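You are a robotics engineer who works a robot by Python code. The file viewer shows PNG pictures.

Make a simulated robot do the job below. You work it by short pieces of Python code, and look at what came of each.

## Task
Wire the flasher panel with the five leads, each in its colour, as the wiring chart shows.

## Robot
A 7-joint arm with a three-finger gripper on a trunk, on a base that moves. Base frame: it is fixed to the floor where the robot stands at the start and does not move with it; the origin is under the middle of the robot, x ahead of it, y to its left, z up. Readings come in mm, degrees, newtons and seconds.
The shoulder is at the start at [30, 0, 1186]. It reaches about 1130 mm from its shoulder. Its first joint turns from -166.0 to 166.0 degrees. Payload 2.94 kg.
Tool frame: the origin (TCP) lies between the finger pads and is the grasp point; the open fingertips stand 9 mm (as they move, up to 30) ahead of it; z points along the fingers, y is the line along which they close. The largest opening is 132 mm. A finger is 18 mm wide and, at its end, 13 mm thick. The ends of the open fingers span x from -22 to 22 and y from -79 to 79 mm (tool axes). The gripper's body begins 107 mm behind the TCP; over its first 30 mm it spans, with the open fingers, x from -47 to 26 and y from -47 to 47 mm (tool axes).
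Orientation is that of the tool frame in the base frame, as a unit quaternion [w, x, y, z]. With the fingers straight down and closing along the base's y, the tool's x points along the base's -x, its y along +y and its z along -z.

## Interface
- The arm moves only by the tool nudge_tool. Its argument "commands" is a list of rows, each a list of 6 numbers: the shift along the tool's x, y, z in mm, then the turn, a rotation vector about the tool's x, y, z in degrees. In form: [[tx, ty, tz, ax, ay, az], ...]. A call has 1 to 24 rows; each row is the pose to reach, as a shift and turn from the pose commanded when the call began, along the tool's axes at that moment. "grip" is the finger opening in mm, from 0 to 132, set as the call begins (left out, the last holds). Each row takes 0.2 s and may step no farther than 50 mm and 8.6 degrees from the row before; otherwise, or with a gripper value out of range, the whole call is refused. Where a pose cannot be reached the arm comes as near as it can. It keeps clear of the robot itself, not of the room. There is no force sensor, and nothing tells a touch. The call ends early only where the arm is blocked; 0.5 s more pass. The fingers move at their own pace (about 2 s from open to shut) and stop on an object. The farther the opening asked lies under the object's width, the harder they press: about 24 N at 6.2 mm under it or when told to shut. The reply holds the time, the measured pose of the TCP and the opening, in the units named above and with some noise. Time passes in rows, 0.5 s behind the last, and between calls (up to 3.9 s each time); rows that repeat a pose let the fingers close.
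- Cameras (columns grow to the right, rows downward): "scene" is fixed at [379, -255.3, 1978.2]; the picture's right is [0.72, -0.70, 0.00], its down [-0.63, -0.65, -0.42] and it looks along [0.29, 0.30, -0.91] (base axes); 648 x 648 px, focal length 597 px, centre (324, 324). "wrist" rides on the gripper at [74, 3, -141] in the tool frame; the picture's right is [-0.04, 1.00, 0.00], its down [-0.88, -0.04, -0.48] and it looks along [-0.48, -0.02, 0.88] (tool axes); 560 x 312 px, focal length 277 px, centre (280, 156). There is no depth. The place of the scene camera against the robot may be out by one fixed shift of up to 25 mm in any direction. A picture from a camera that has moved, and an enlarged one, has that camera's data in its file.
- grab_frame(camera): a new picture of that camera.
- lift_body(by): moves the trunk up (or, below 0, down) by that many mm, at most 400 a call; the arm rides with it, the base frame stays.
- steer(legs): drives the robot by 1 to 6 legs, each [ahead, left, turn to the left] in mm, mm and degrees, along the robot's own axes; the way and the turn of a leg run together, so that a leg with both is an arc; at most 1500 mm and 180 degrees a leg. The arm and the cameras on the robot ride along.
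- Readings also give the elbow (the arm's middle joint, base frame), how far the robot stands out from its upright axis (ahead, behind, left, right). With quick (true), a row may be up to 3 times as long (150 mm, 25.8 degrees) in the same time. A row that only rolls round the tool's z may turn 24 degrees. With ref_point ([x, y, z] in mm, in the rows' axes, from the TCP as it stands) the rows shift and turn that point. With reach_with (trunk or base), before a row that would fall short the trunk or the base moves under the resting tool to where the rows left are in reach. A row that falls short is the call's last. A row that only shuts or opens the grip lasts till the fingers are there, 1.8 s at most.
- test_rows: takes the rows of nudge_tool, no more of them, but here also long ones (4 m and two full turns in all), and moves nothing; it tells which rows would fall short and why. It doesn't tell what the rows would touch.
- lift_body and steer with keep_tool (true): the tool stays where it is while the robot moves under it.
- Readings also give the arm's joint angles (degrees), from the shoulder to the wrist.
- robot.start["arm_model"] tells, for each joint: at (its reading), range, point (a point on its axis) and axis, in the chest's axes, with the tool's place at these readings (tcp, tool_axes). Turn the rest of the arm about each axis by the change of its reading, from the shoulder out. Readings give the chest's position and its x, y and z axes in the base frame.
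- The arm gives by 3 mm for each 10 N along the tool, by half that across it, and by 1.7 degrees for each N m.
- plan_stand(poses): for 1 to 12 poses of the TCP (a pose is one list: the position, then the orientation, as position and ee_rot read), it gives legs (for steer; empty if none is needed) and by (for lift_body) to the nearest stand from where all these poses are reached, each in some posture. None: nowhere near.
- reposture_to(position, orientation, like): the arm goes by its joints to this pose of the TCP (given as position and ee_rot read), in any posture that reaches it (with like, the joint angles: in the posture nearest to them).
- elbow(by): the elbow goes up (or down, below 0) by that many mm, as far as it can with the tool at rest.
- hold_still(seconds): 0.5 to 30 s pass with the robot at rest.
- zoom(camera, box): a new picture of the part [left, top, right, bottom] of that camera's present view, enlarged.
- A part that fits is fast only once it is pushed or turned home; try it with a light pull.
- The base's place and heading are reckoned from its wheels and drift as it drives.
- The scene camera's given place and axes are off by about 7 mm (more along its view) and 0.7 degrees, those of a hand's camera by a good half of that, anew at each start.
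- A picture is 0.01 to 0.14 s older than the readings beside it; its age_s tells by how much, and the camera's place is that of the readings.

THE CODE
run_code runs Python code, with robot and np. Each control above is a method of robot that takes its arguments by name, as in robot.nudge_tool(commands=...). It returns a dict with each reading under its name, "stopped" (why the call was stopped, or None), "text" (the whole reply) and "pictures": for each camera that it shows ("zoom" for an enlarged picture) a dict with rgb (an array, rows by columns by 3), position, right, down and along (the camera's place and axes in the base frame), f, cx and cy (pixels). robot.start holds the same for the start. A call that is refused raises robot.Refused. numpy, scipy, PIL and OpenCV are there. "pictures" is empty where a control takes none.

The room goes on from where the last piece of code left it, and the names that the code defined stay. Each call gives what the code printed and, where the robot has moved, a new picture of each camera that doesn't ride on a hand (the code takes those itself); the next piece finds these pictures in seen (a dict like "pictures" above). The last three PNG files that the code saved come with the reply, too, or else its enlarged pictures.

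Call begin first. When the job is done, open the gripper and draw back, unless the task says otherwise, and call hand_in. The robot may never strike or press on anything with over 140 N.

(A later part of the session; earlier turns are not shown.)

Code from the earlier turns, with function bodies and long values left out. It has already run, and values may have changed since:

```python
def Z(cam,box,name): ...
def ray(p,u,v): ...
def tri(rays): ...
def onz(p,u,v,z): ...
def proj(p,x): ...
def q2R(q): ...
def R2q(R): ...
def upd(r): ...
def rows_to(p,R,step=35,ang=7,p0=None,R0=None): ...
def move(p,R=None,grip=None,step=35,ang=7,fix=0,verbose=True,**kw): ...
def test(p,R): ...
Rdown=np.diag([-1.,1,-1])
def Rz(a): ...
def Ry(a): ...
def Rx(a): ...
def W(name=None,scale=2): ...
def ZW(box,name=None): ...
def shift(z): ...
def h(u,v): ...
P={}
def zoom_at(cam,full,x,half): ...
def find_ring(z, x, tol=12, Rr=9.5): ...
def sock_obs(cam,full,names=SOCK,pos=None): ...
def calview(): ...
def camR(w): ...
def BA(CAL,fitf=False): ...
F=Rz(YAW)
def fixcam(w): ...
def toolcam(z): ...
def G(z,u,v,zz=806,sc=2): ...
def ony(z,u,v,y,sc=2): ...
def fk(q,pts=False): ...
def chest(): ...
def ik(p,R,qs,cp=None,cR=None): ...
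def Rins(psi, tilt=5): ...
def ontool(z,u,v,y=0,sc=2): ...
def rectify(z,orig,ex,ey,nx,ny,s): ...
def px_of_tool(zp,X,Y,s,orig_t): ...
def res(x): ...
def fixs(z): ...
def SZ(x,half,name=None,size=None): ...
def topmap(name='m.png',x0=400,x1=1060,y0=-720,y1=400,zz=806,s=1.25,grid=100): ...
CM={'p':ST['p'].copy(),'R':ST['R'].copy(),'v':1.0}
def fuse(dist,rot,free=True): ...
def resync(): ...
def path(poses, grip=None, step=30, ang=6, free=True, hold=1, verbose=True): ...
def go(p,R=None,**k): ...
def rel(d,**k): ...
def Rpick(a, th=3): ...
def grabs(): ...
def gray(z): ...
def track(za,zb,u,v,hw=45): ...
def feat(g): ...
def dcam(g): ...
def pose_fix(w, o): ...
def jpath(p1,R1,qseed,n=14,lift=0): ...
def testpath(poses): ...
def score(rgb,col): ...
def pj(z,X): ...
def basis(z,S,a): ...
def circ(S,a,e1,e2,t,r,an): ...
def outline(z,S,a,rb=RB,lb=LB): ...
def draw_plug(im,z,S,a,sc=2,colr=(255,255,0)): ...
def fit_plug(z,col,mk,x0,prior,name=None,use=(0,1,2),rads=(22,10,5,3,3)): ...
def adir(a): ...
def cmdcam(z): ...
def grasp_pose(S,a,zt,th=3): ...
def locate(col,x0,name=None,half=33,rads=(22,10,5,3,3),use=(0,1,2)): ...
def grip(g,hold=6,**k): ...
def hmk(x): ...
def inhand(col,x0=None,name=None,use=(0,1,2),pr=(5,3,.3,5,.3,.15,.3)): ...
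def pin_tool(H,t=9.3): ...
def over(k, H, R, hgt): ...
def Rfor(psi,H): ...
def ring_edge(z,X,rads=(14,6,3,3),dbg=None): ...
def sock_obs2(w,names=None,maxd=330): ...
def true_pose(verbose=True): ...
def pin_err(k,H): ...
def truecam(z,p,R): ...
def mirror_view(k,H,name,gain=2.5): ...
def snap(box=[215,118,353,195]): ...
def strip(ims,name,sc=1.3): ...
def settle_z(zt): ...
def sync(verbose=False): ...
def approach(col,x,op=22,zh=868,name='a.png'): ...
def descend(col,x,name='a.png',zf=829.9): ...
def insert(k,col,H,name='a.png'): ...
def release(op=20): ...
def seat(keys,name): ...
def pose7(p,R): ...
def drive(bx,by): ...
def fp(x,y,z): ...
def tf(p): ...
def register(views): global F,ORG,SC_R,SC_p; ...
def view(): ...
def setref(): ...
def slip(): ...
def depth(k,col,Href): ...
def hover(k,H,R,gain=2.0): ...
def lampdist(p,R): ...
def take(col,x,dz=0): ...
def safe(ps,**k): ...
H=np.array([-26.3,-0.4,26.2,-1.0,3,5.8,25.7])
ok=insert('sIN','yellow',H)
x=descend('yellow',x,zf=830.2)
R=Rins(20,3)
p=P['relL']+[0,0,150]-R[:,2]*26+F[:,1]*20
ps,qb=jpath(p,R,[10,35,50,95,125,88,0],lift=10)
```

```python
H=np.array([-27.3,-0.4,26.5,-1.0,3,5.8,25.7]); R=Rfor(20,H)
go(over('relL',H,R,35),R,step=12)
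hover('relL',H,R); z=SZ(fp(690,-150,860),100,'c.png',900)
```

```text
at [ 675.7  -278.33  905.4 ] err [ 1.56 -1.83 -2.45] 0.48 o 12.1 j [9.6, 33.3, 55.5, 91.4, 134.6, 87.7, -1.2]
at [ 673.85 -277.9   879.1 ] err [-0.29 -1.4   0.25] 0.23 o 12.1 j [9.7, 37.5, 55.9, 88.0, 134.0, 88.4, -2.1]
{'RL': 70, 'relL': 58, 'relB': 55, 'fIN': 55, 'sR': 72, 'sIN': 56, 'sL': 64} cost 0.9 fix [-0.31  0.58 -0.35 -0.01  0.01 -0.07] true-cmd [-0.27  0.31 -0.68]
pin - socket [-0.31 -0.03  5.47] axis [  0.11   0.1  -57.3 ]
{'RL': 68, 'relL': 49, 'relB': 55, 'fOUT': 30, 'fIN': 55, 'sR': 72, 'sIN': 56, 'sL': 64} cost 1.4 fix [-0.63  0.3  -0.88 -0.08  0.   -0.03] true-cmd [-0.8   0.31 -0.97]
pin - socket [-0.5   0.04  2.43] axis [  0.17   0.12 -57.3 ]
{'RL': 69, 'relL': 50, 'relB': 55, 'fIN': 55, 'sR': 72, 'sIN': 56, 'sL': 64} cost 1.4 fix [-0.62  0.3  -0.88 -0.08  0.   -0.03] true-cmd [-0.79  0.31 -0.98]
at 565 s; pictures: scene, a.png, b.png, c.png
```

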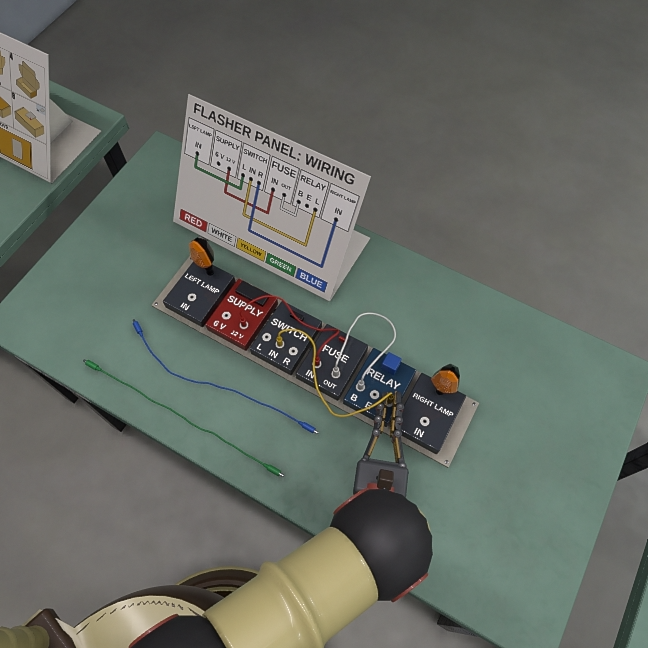

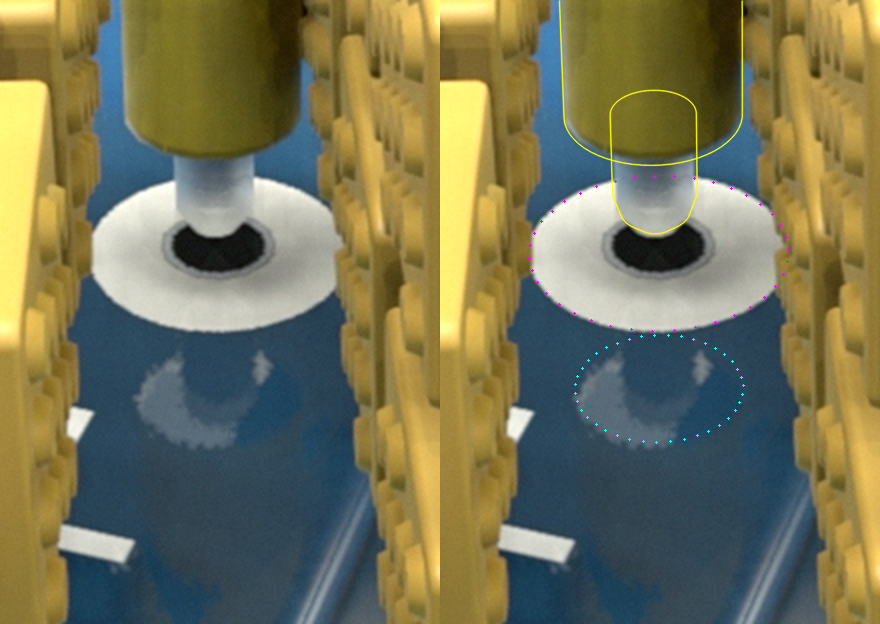

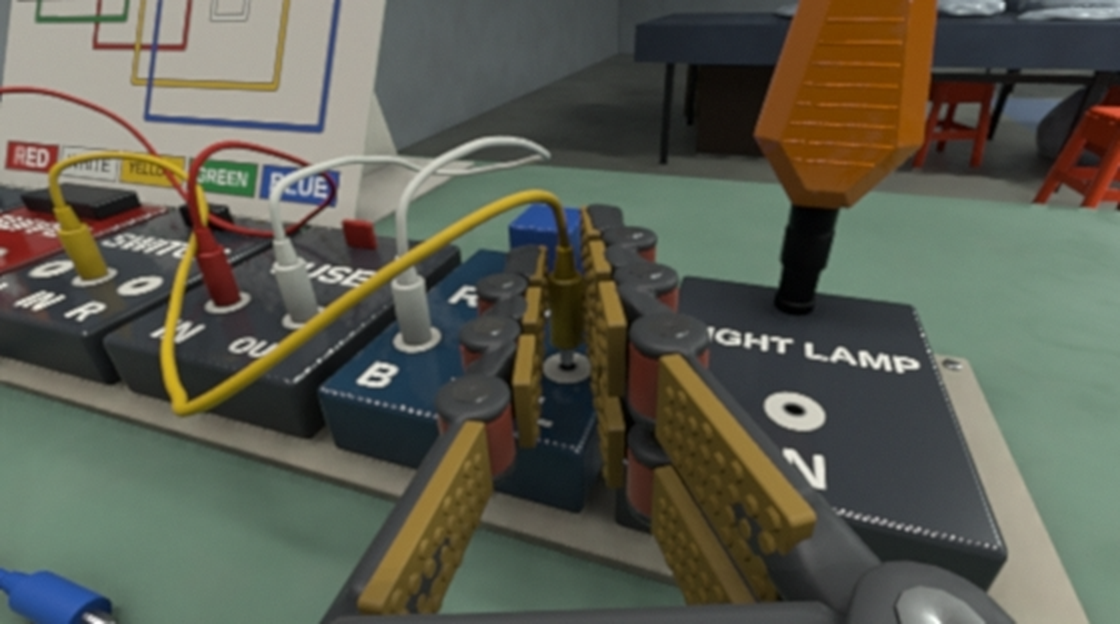

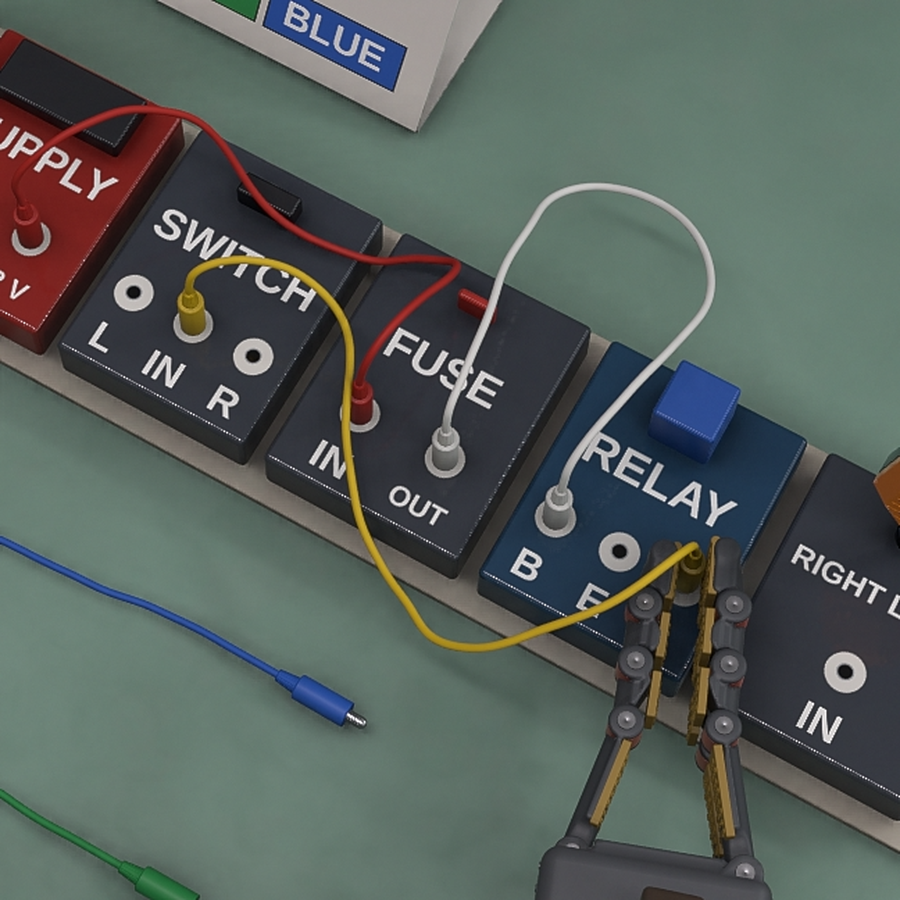

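```python
H[2]=26.0; H[0]=-26.95
ok=insert('relL','yellow',H); print(ok)
if ok:
    grip(19); go(CM['p']-CM['R'][:,2]*45+[0,0,4],step=8,free=False,verbose=False); go(CM['p']-CM['R'][:,2]*15+[0,0,30],step=12)
    seat(['relL'],'b.png'); w=W('c.png')
```

```text
{'RL': 69, 'relL': 49, 'relB': 55, 'fIN': 55, 'sR': 72, 'sIN': 56, 'sL': 64} cost 1.3 fix [-0.61  0.29 -0.89 -0.08  0.   -0.03] true-cmd [-0.78  0.31 -0.98]
pin - socket [-0.94 -0.12  2.79] axis [  0.17   0.12 -57.3 ]
{'RL': 72, 'relL': 47, 'relB': 54, 'fOUT': 30, 'fIN': 55, 'sR': 72, 'sIN': 56, 'sL': 63} cost 2.2 fix [-1.28 -0.14 -0.42 -0.05  0.01 -0.12] true-cmd [-1.45 -0.19  0.28]
pin - socket [-0.78 -0.53  2.11] axis [  0.28   0.11 -57.3 ]
shoulder-socket [0.16 0.02 7.21] lag [ 0.44  0.16 -0.57] slip [-0.16  0.    0.98] o 12.1 8
shoulder-socket [0.15 0.03 5.61] lag [0.4  0.2  0.31] slip [-0.16  0.    0.98] o 12.1 8
shoulder-socket [0.15 0.01 4.49] lag [0.27 0.2  1.45] slip [0.   0.   0.98] o 12.1 8
shoulder-socket [ 0.22 -0.02  2.03] lag [0.39 0.17 1.53] slip [0.   0.   0.98] o 12.1 7
shoulder-socket [ 0.24 -0.01 -0.19] lag [0.41 0.2  1.81] slip [0.   0.   0.98] o 12.1 7
shoulder-socket [ 0.35 -0.   -0.49] lag [0.49 0.18 2.99] slip [0.   0.   0.99] o 12.1 7
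shoulder-socket [ 0.78  0.1  -0.52] lag [0.77 0.23 4.15] slip [0.16 0.   0.99] o 12.1 7
pull
shoulder-socket [ 0.48  0.06 -0.52] lag [ 0.78  0.35 -1.29] slip [0.16 0.   0.97] o 12.1 7
shoulder-socket [ 0.7   0.08 -0.59] lag [0.66 0.22 4.06] slip [0.16 0.   0.98] o 12.1 7
shoulder-socket [ 0.62  0.07 -0.65] lag [0.87 0.24 0.5 ] slip [0.16 0.   0.98] o 12.1 7
True
at [ 675.92 -276.83  862.5 ] err [ 1.73 -0.19  0.79] 0.38 o 19.0 j [9.8, 40.0, 56.1, 85.8, 133.9, 88.8, -2.6]
at [ 618.91 -297.8   897.1 ] err [ 1.02 -0.62 -1.56] 0.11 o 19.0 j [16.6, 32.6, 58.2, 94.0, 127.2, 90.1, -4.9]
{'RL': 41, 'relL': 55, 'relB': 49, 'fOUT': 55, 'fIN': 55} cost 1.7 fix [ 0.    1.08 -0.54  0.09  0.03  0.01] true-cmd [ 0.06  0.39 -0.83]
at 580 s; pictures: scene, a.png, b.png, c.png
```

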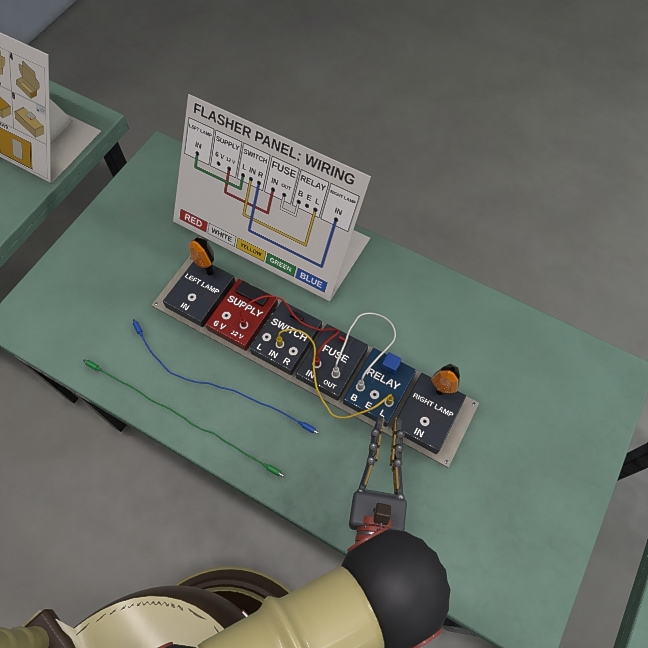

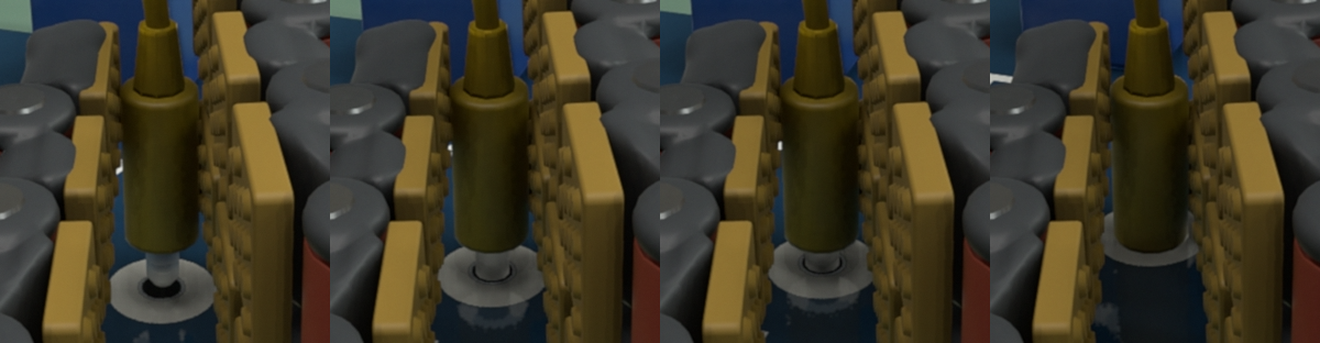

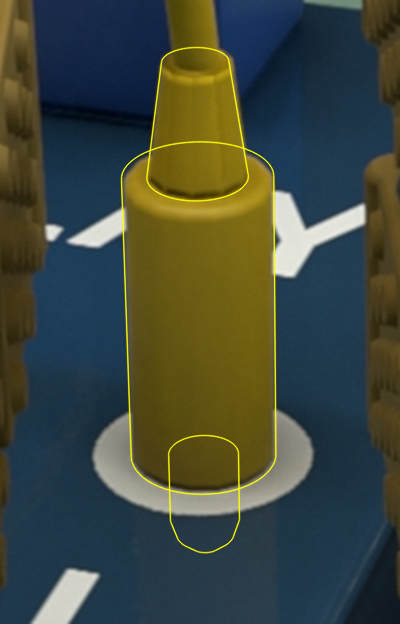

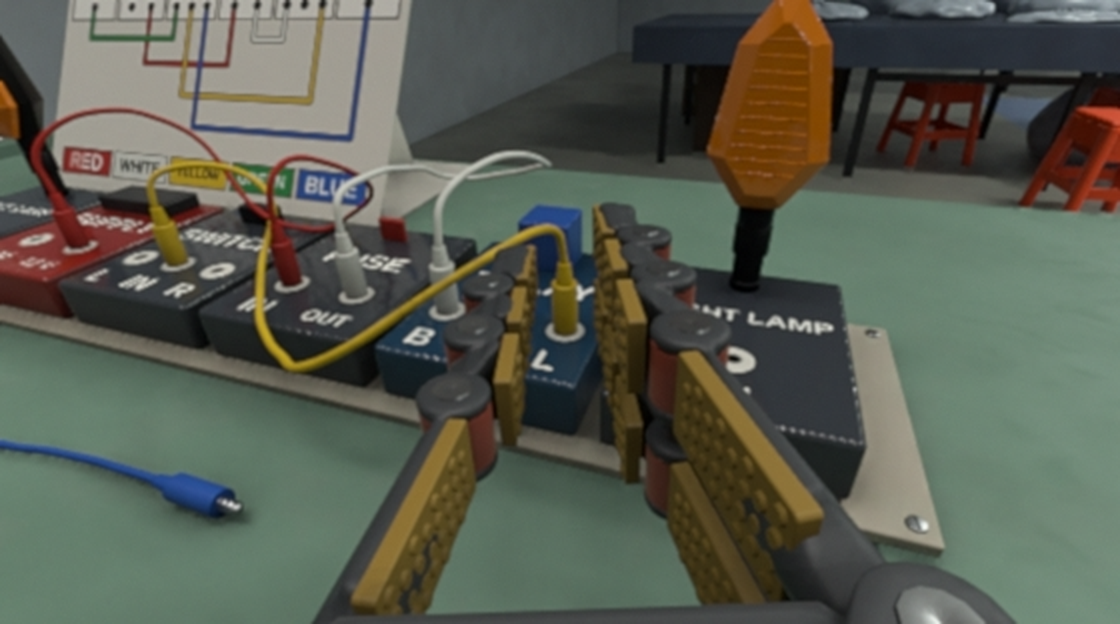

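```python
rel([-15,0,100])
ps,qb=jpath(fp(570,-230,1000),Rpick(-90),[-10,10,30,100,0,35,85]); print(min(lampdist(*a) for a in ps)); safe(ps)
safe([(fp(575,-136,950),Rpick(-90))],grip=22)
x=approach('blue',[579,-163,-90]); w=W('c.png'); x=descend('blue',x); w=W('b.png')
```

```text
at [ 606.07 -297.23  999.  ] err [2.82 0.17 0.89] 0.08 o 19.0 j [17.7, 17.4, 54.9, 107.1, 126.0, 86.9, -0.6]
125
at [ 571.73 -231.38  999.5 ] err [-1.39  0.84 -0.5 ] 0.23 o 19.0 j [-13.8, 7.0, 31.1, 101.5, -4.3, 40.1, 90.8]
at [ 578.31 -137.54  951.3 ] err [0.19 0.67 1.3 ] 0.26 o 21.9 j [-24.5, 11.6, 33.5, 99.1, -4.8, 36.0, 102.1]
at [ 581.14 -136.38  869.4 ] err [-0.98  0.68  1.4 ] 0.38 o 21.9 j [-24.5, 19.0, 37.5, 95.7, -5.9, 28.0, 103.4]
blue [ 578.78 -162.4   -90.93    5.86   25.51] 0.22 53 in tool [-26.2    0.84  64.98] [-1.   -0.02  0.05]
blue [ 578.84 -162.27  -90.89    5.87   25.52] 0.25 53 in tool [-25.51  -0.35  41.55] [-1.    0.    0.06]
blue [ 578.77 -162.27  -90.75    5.82   25.6 ] 0.23 53 in tool [-25.93  -0.18  29.5 ] [-1.    0.    0.06]
sync [ 0.23  0.4  -0.33] [ 582.59 -136.    829.57]
blue [ 578.85 -162.3   -90.83    5.83   25.66] 0.22 53 in tool [-27.29  -0.25  25.83] [-1.   -0.    0.05]
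at 594 s; pictures: scene, c.png, a.png, b.png
```

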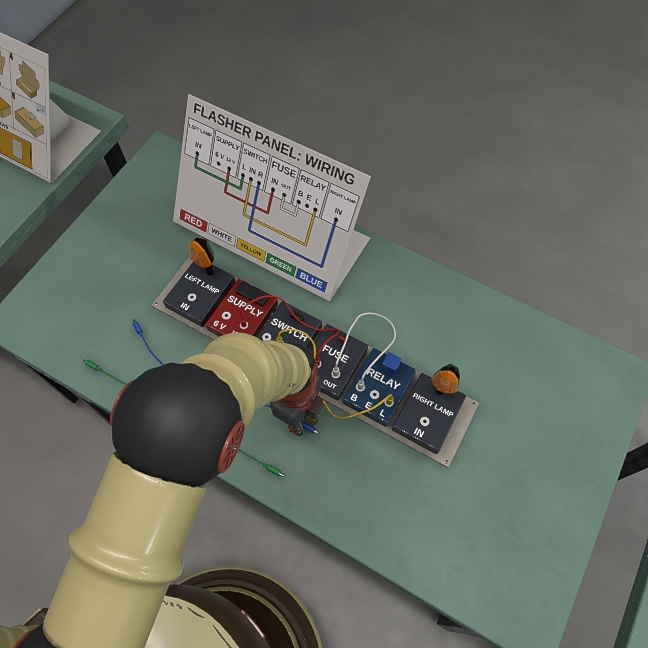

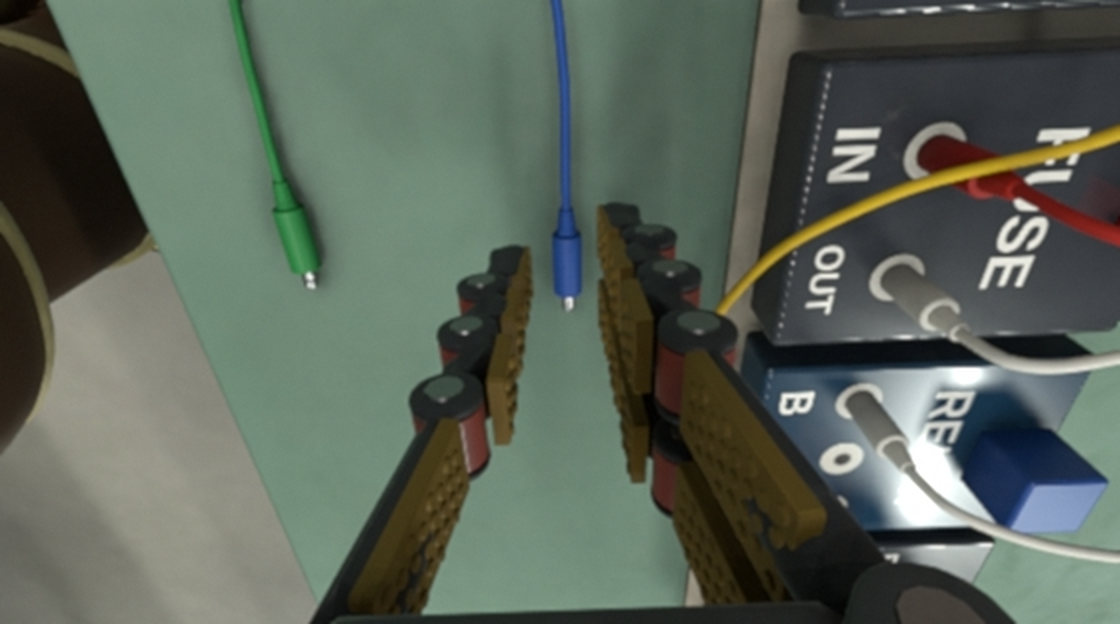

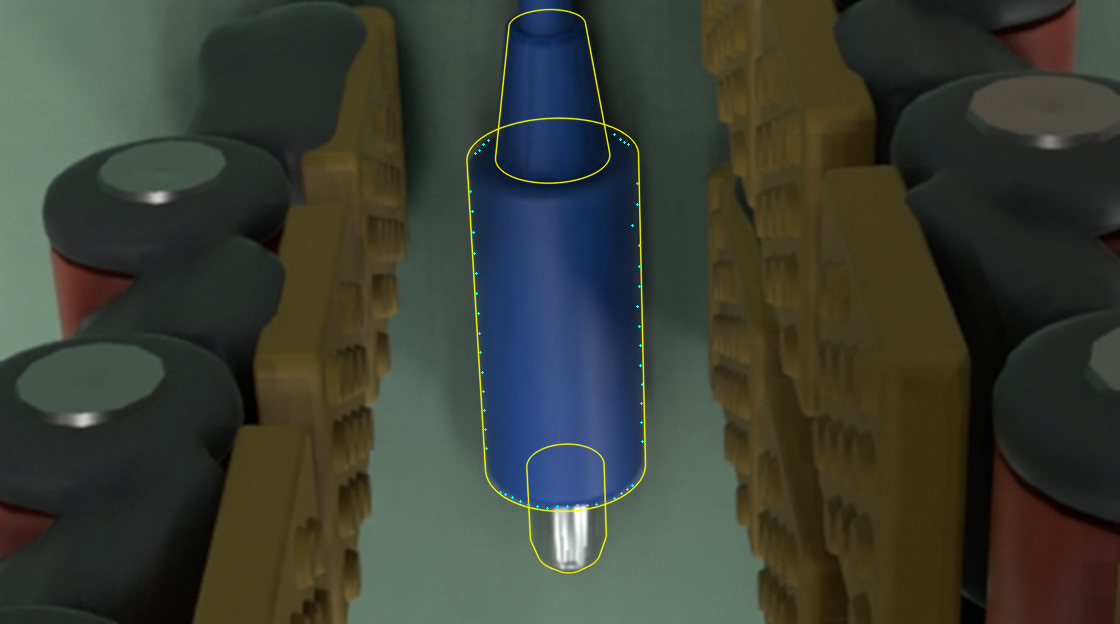

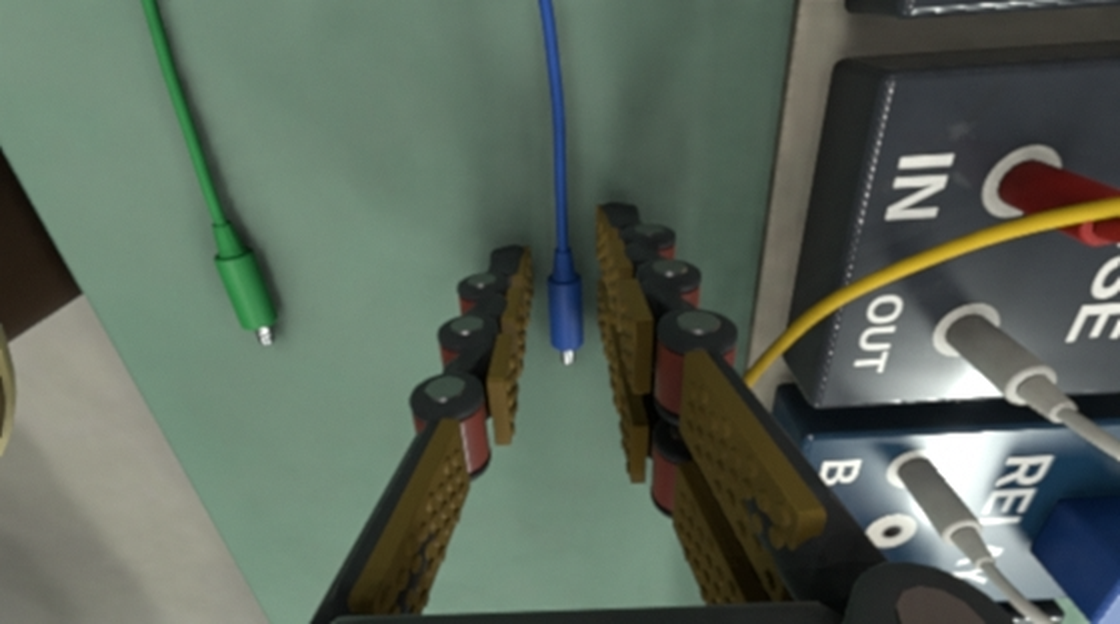

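```python
H0=take('blue',x)
safe([(fp(560,-190,845),Rpick(-92)),(fp(535,-420,845),Rpick(-96)),(fp(505,-645,845),Rpick(-98))],step=16)
go(fp(505,-645,831.5),step=6); grip(26); rel([0,0,110],step=20)
safe([(fp(540,-300,1000),Rpick(-90)),(fp(560,-190,1000),F@Rdown)],grip=100)
drive(40,200)
vs=[]
safe([(fp(600,170,990),F@Rdown)],hold=3); vs.append(view())
safe([(fp(600,20,990),F@Rdown)],hold=3); vs.append(view())
safe([(fp(600,-200,990),F@Rdown)],hold=3); vs.append(view())
register(vs); true_pose()
safe([(fp(480,-200,990),F@Rdown)])
topmap('m.png',x0=400,x1=800,y0=-720,y1=400,s=1.25)
```

```text
zin 25.79308981574945 [-0.01  0.01  0.01]
at [ 584.  -137.3  829.3] err [ 1.42 -1.31 -0.28] 0.22 o 11.7 j [-24.4, 23.1, 39.1, 93.4, -6.4, 24.7, 104.9]
in hand [-27.97  -0.3   26.    -0.79   3.     5.79  25.74] 0.26 53
at [ 506.73 -649.29  843.7 ] err [-1.39 -2.07 -1.3 ] 0.08 o 11.7 j [28.8, 33.1, 31.8, 80.1, -4.1, 32.9, 56.4]
at [ 507.91 -647.34  831.9 ] err [-0.21 -0.12  0.4 ] 0.27 o 11.7 j [28.5, 34.2, 32.2, 79.6, -4.2, 32.1, 57.0]
at [ 508.89 -645.02  832.3 ] err [0.85 2.24 0.66] 0.28 o 26.0 j [28.5, 34.2, 32.1, 79.6, -4.2, 32.2, 57.0]
at [ 509.71 -647.96  941.8 ] err [ 1.67 -0.7   0.16] 0.28 o 25.9 j [28.6, 25.5, 28.5, 82.6, -3.3, 41.4, 55.9]
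at [ 560.42 -193.99  999.4 ] err [-2.7  -1.78 -0.6 ] 0.17 o 99.6 j [-16.5, 5.2, 32.0, 102.9, 0.3, 39.6, 0.3]
[-17.9, 213.0, 0.5] None [ 561.79  210.37 1000.  ]
at [602.93 168.88 991.1 ] err [-0.19  1.1   1.1 ] 0.29 o 99.6 j [-12.0, 11.1, 30.9, 96.5, 0.2, 41.3, -4.1]
at [602.02  15.15 991.1 ] err [-1.1  -2.64  1.1 ] 0.17 o 99.6 j [3.7, 14.8, 29.6, 91.9, 0.1, 43.5, -19.3]
at [ 603.57 -203.49  990.4 ] err [ 0.45 -1.28  0.4 ] 0.34 o 99.6 j [21.6, 29.1, 23.9, 74.8, 0.1, 52.0, -37.3]
register [-1.63  2.2  -0.76  0.1 ] 1.4 [3, 3, 2]
{} cost 0.0 fix [0. 0. 0. 0. 0. 0.] true-cmd [-0.69 -1.05 -1.01]
at [ 481.13 -199.42  988.2 ] err [-0.9   1.47 -1.8 ] 0.24 o 99.6 j [28.8, 16.1, 29.6, 90.2, 0.3, 43.9, -45.1]
at 632 s; pictures: scene, a.png, m.png
```

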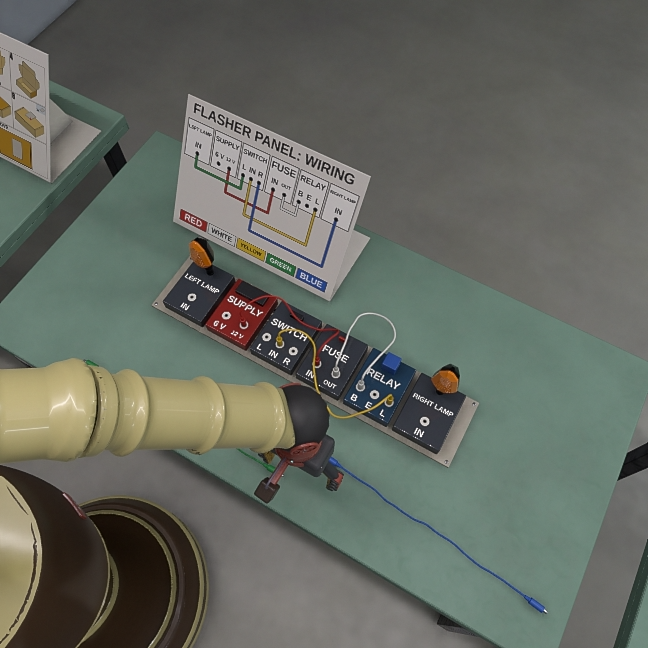

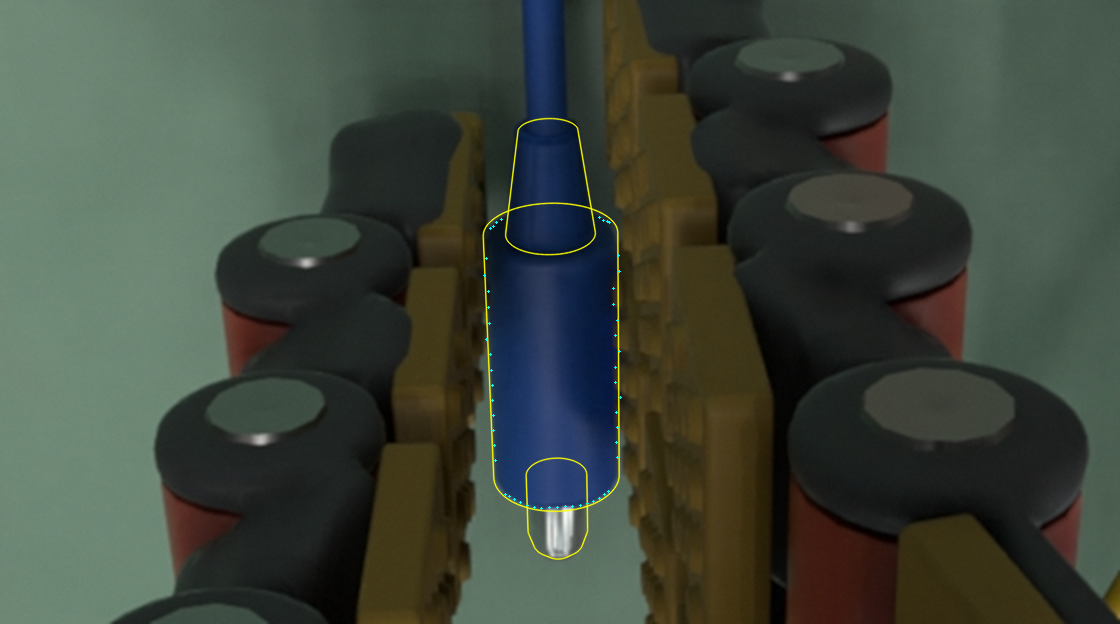

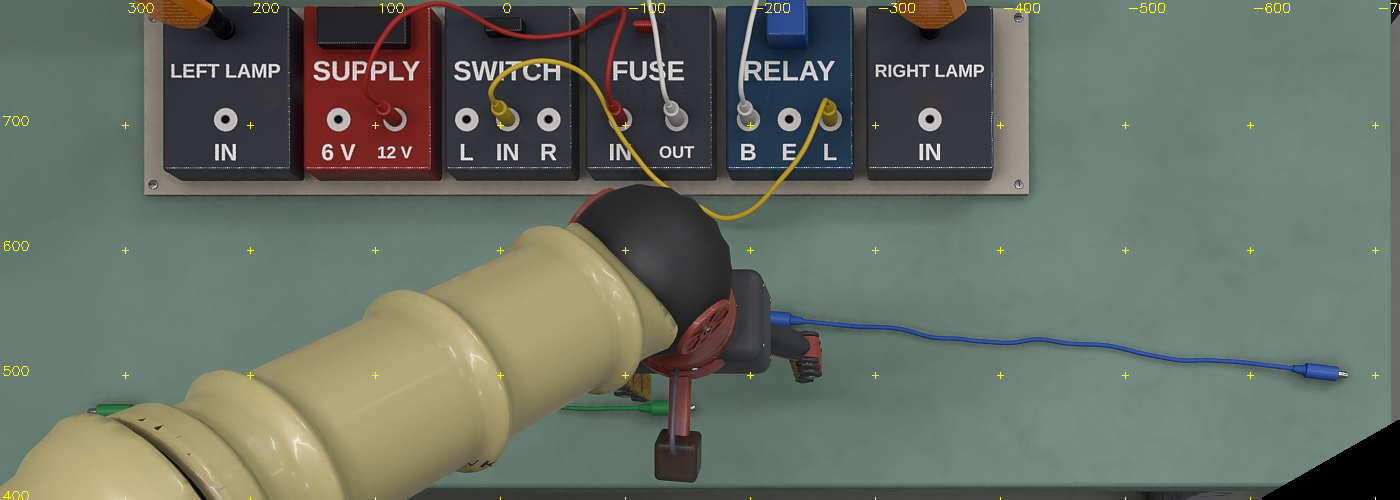

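```python
safe([(fp(475,-120,950),Rpick(-90))],grip=22)
x=approach('green',[473,-147,-90]); x=descend('green',x,zf=829.7); w=W('b.png')
```

```text
at [ 476.44 -119.57  950.2 ] err [-0.58  1.32  0.2 ] 0.12 o 21.8 j [21.4, 10.5, 35.4, 98.5, -4.5, 33.7, 56.3]
at [ 473.44 -120.58  867.9 ] err [-1.58 -0.84 -0.1 ] 0.36 o 21.8 j [21.6, 17.4, 39.6, 95.7, -5.8, 25.3, 57.6]
green [ 473.6  -146.74  -89.71    5.76   25.51] 0.05 53 in tool [-23.65   2.55  63.19] [-1.    0.    0.05]
green [ 473.49 -147.77  -89.44    5.76   25.49] 0.22 53 in tool [-27.21  -0.23  41.49] [-1.    0.01  0.05]
green [ 472.81 -147.71  -89.19    5.75   25.73] 0.24 53 in tool [-26.76  -0.82  30.31] [-1.    0.01  0.05]
sync None [ 474.43 -120.45  829.7 ]
green [ 473.06 -146.88  -89.37    5.74   25.66] 0.24 53 in tool [-26.01   0.26  26.  ] [-1.   -0.    0.05]
at 640 s; pictures: scene, a.png, b.png
```

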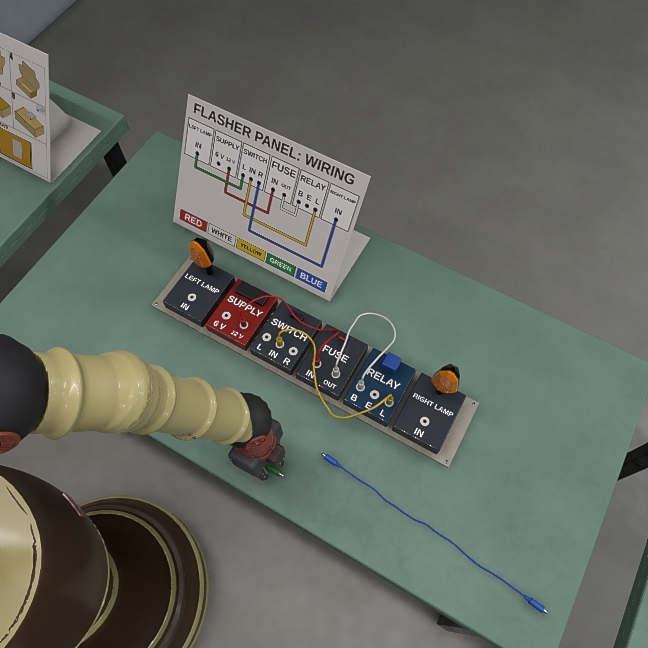

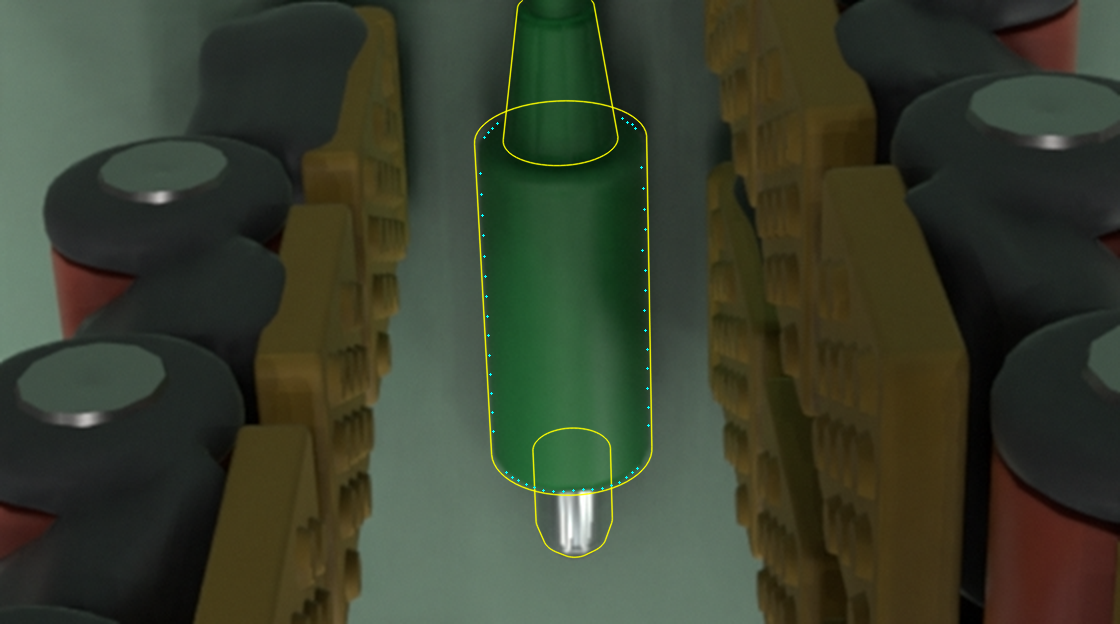

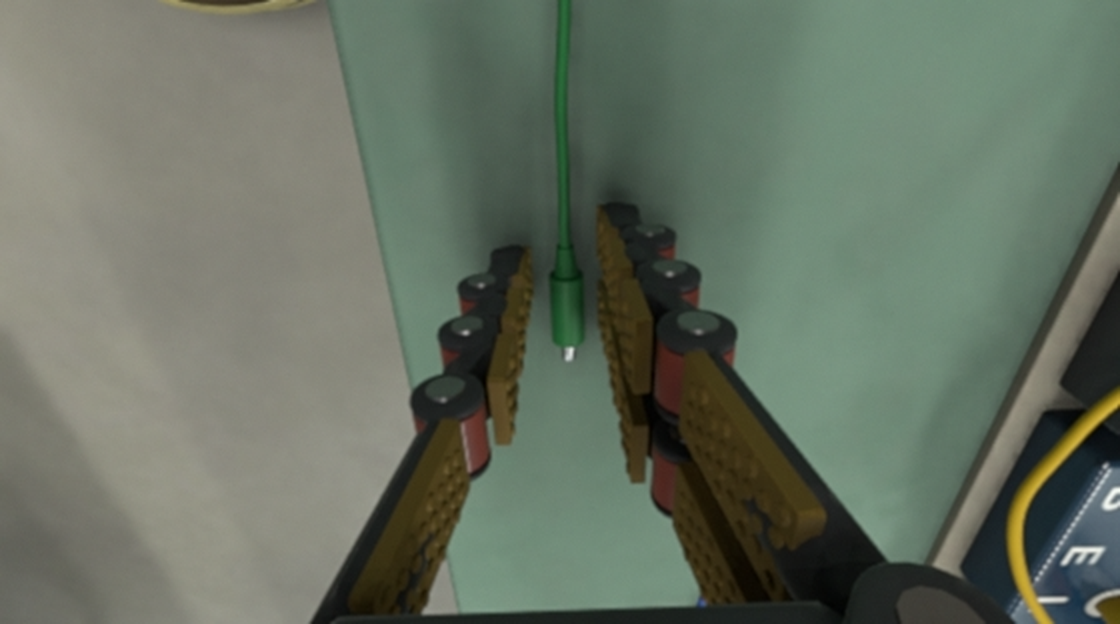

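```python
go(CM['p']-adir(x[2])*0.9,hold=3,free=False,verbose=False)
for i in range(2):
    x2=locate('green',x,rads=(8,4,3,3)); rel([0,0,-0.7],hold=3,free=False,verbose=False)
x2=locate('green',x,rads=(8,4,3,3))
rel([0,0,1.0],hold=2,free=False,verbose=False)
grip(6); rel([0,0,12],step=6,free=False,verbose=False)
H0=inhand('green',np.array([-26.8,-0.4,26.1,-1,3,5.8,25.7]),'a.png',pr=(5,.3,.05,.5,.05,.15,.3))
safe([(fp(510,-90,900),Rpick(-92)),(fp(560,-50,960),Rpick(-100))],step=16)
R=Rins(0,3); p=P['sL']+[0,0,110]-R[:,2]*26-F[:,0]*55
ps,qb=jpath(p,R,[10,35,50,95,150,88,0],lift=10); print(qb,min(lampdist(*a) for a in ps),testpath(ps+[(p-[0,0,85]+F[:,0]*55,R)]))
safe(ps,step=20,ang=4); w=W('b.png'); z=SZ(fp(620,100,850),130,'c.png',900)
```

```text
green [ 473.05 -146.36  -89.33    5.73   25.59] 0.23 53 in tool [-26.38   0.26  26.02] [-1.   -0.    0.05]
green [ 472.95 -145.99  -89.36    5.69   25.54] 0.24 53 in tool [-26.05   0.16  25.3 ] [-1.   -0.    0.05]
green [ 472.53 -145.62  -89.38    5.69   25.49] 0.26 53 in tool [-25.71  -0.25  24.58] [-1.   -0.    0.05]
at [ 475.33 -118.73  829.1 ] err [ 0.91  0.82 -0.2 ] 0.34 o 12.0 j [21.3, 21.2, 41.3, 93.6, -6.7, 21.9, 58.4]
in hand [-27.52  -0.46  26.1   -1.46   3.     5.73  25.75] 0.28 53
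at [564.08 -50.2  959.1 ] err [ 2.06  0.69 -0.9 ] 0.21 o 12.0 j [9.9, 14.3, 33.6, 92.3, -4.4, 38.8, 77.6]
[ 18.21  52.36  15.   127.78 145.43  99.63  -8.53] 190 every row is in reach
at [616.99  18.6  947.1 ] err [1.34 1.65 1.02] 0.3 o 12.0 j [18.0, 26.0, 55.6, 103.4, 146.0, 91.4, -2.6]
at 662 s; pictures: scene, a.png, b.png, c.png
```

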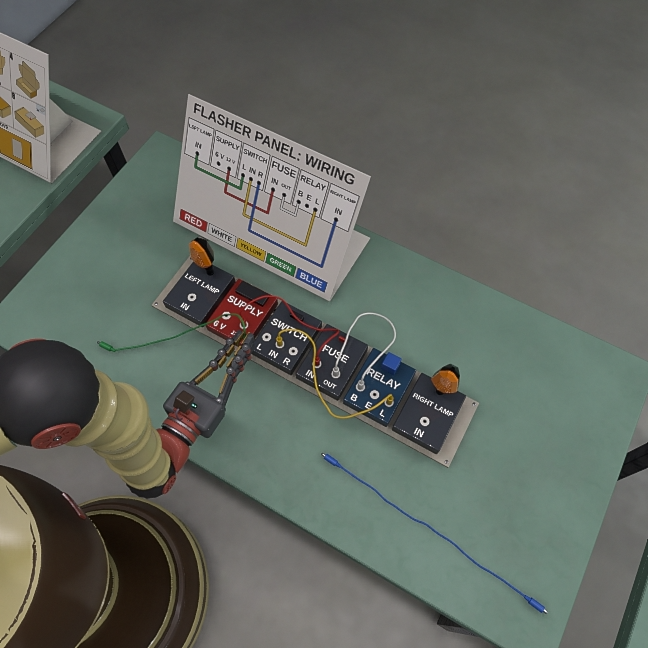

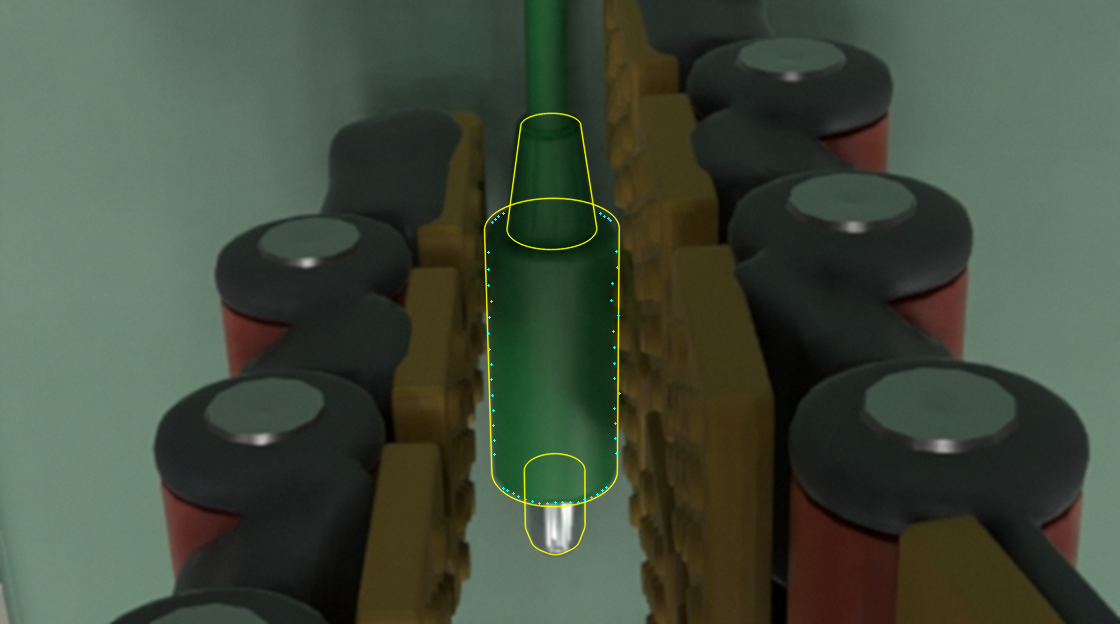

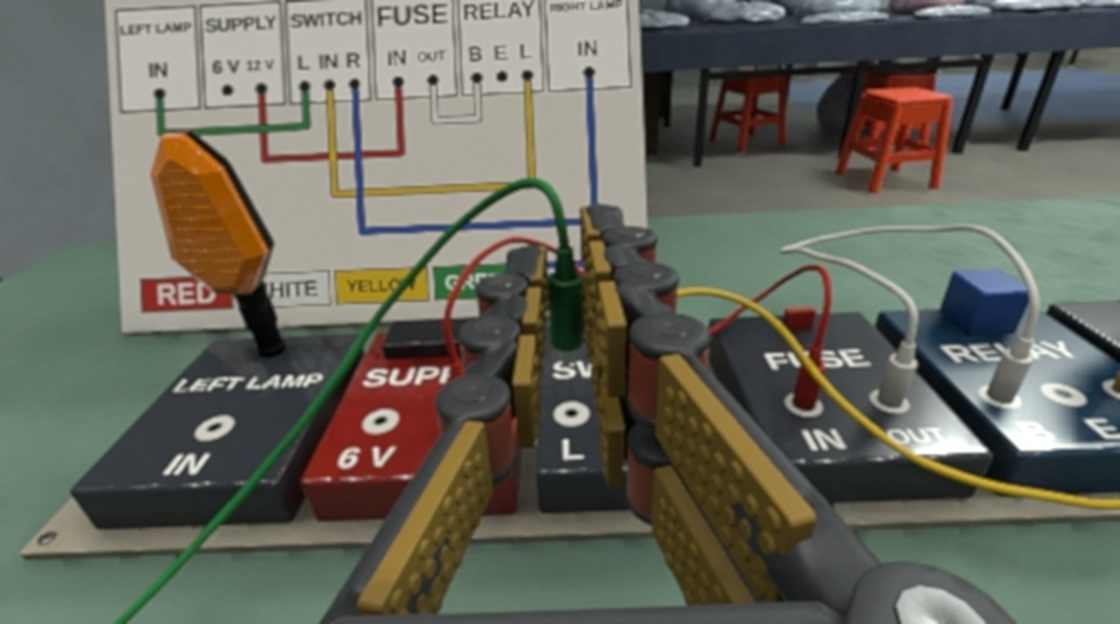

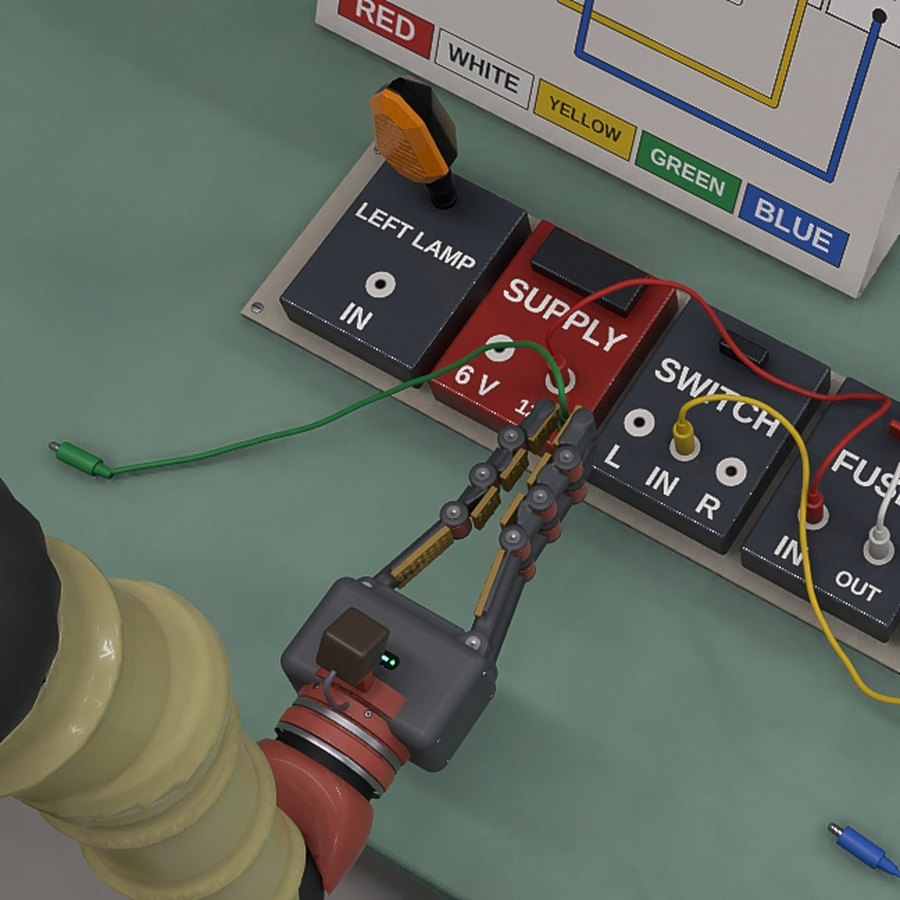

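```python
H=np.array([-27.5,-0.4,26.1,-1.0,3,5.8,25.7]); R=Rfor(-4,H)
safe([(over('sL',H,R,12)-F[:,0]*45,R)],step=12,hold=3); e=pin_err('sL',H); sync()
safe([(over('sL',H,R,9)-F[:,0]*15,R)],step=8,hold=2); w=W('c.png')
hover('sL',H,R); z=SZ(fp(680,30,860),60,'c.png',800)
```

```text
at [626.52  19.49 885.6 ] err [-0.54  0.71  0.75] 0.11 o 12.0 j [13.8, 34.8, 58.1, 95.7, 154.5, 95.0, -4.8]
{'relE': 70, 'relB': 53, 'fOUT': 52, 'fIN': 54, 'sR': 49, '12V': 54, '6V': 72, 'LL': 72} cost 2.0 fix [-1.19 -1.06  0.43 -0.07 -0.01 -0.01] true-cmd [-2.36 -0.76  0.35]
pin - socket [-47.65  -0.58  12.63] axis [ -0.09  -0.08 -57.3 ]
at [659.35  19.25 882.5 ] err [2.29 0.48 0.65] 0.19 o 12.0 j [11.2, 36.3, 56.1, 92.9, 157.2, 92.2, -3.1]
at [672.59  19.69 878.7 ] err [ 0.53  0.91 -0.15] 0.19 o 12.0 j [10.2, 37.5, 55.3, 91.2, 158.2, 91.0, -2.6]
{'fOUT': 47, 'fIN': 54, 'sR': 72, 'sL': 61, '12V': 55, '6V': 71, 'LL': 59} cost 1.8 fix [-0.64 -1.19  0.08 -0.09 -0.01  0.06] true-cmd [-0.53 -0.46 -0.55]
pin - socket [-0.48 -0.45  5.41] axis [ -0.04  -0.08 -57.3 ]
{'fOUT': 47, 'fIN': 54, 'sR': 72, 'sL': 53, '12V': 55, '6V': 72} cost 1.1 fix [-0.22 -0.82 -0.36 -0.03  0.   -0.08] true-cmd [ 0.05 -0.9  -0.57]
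pin - socket [ 0.6  -0.44  2.7 ] axis [ -0.01  -0.07 -57.3 ]
{'fOUT': 47, 'fIN': 54, 'sR': 72, 'sL': 53, '12V': 55, '6V': 71} cost 1.1 fix [-0.22 -0.82 -0.36 -0.03  0.   -0.08] true-cmd [ 0.05 -0.91 -0.57]
at 673 s; pictures: scene, a.png, b.png, c.png
```

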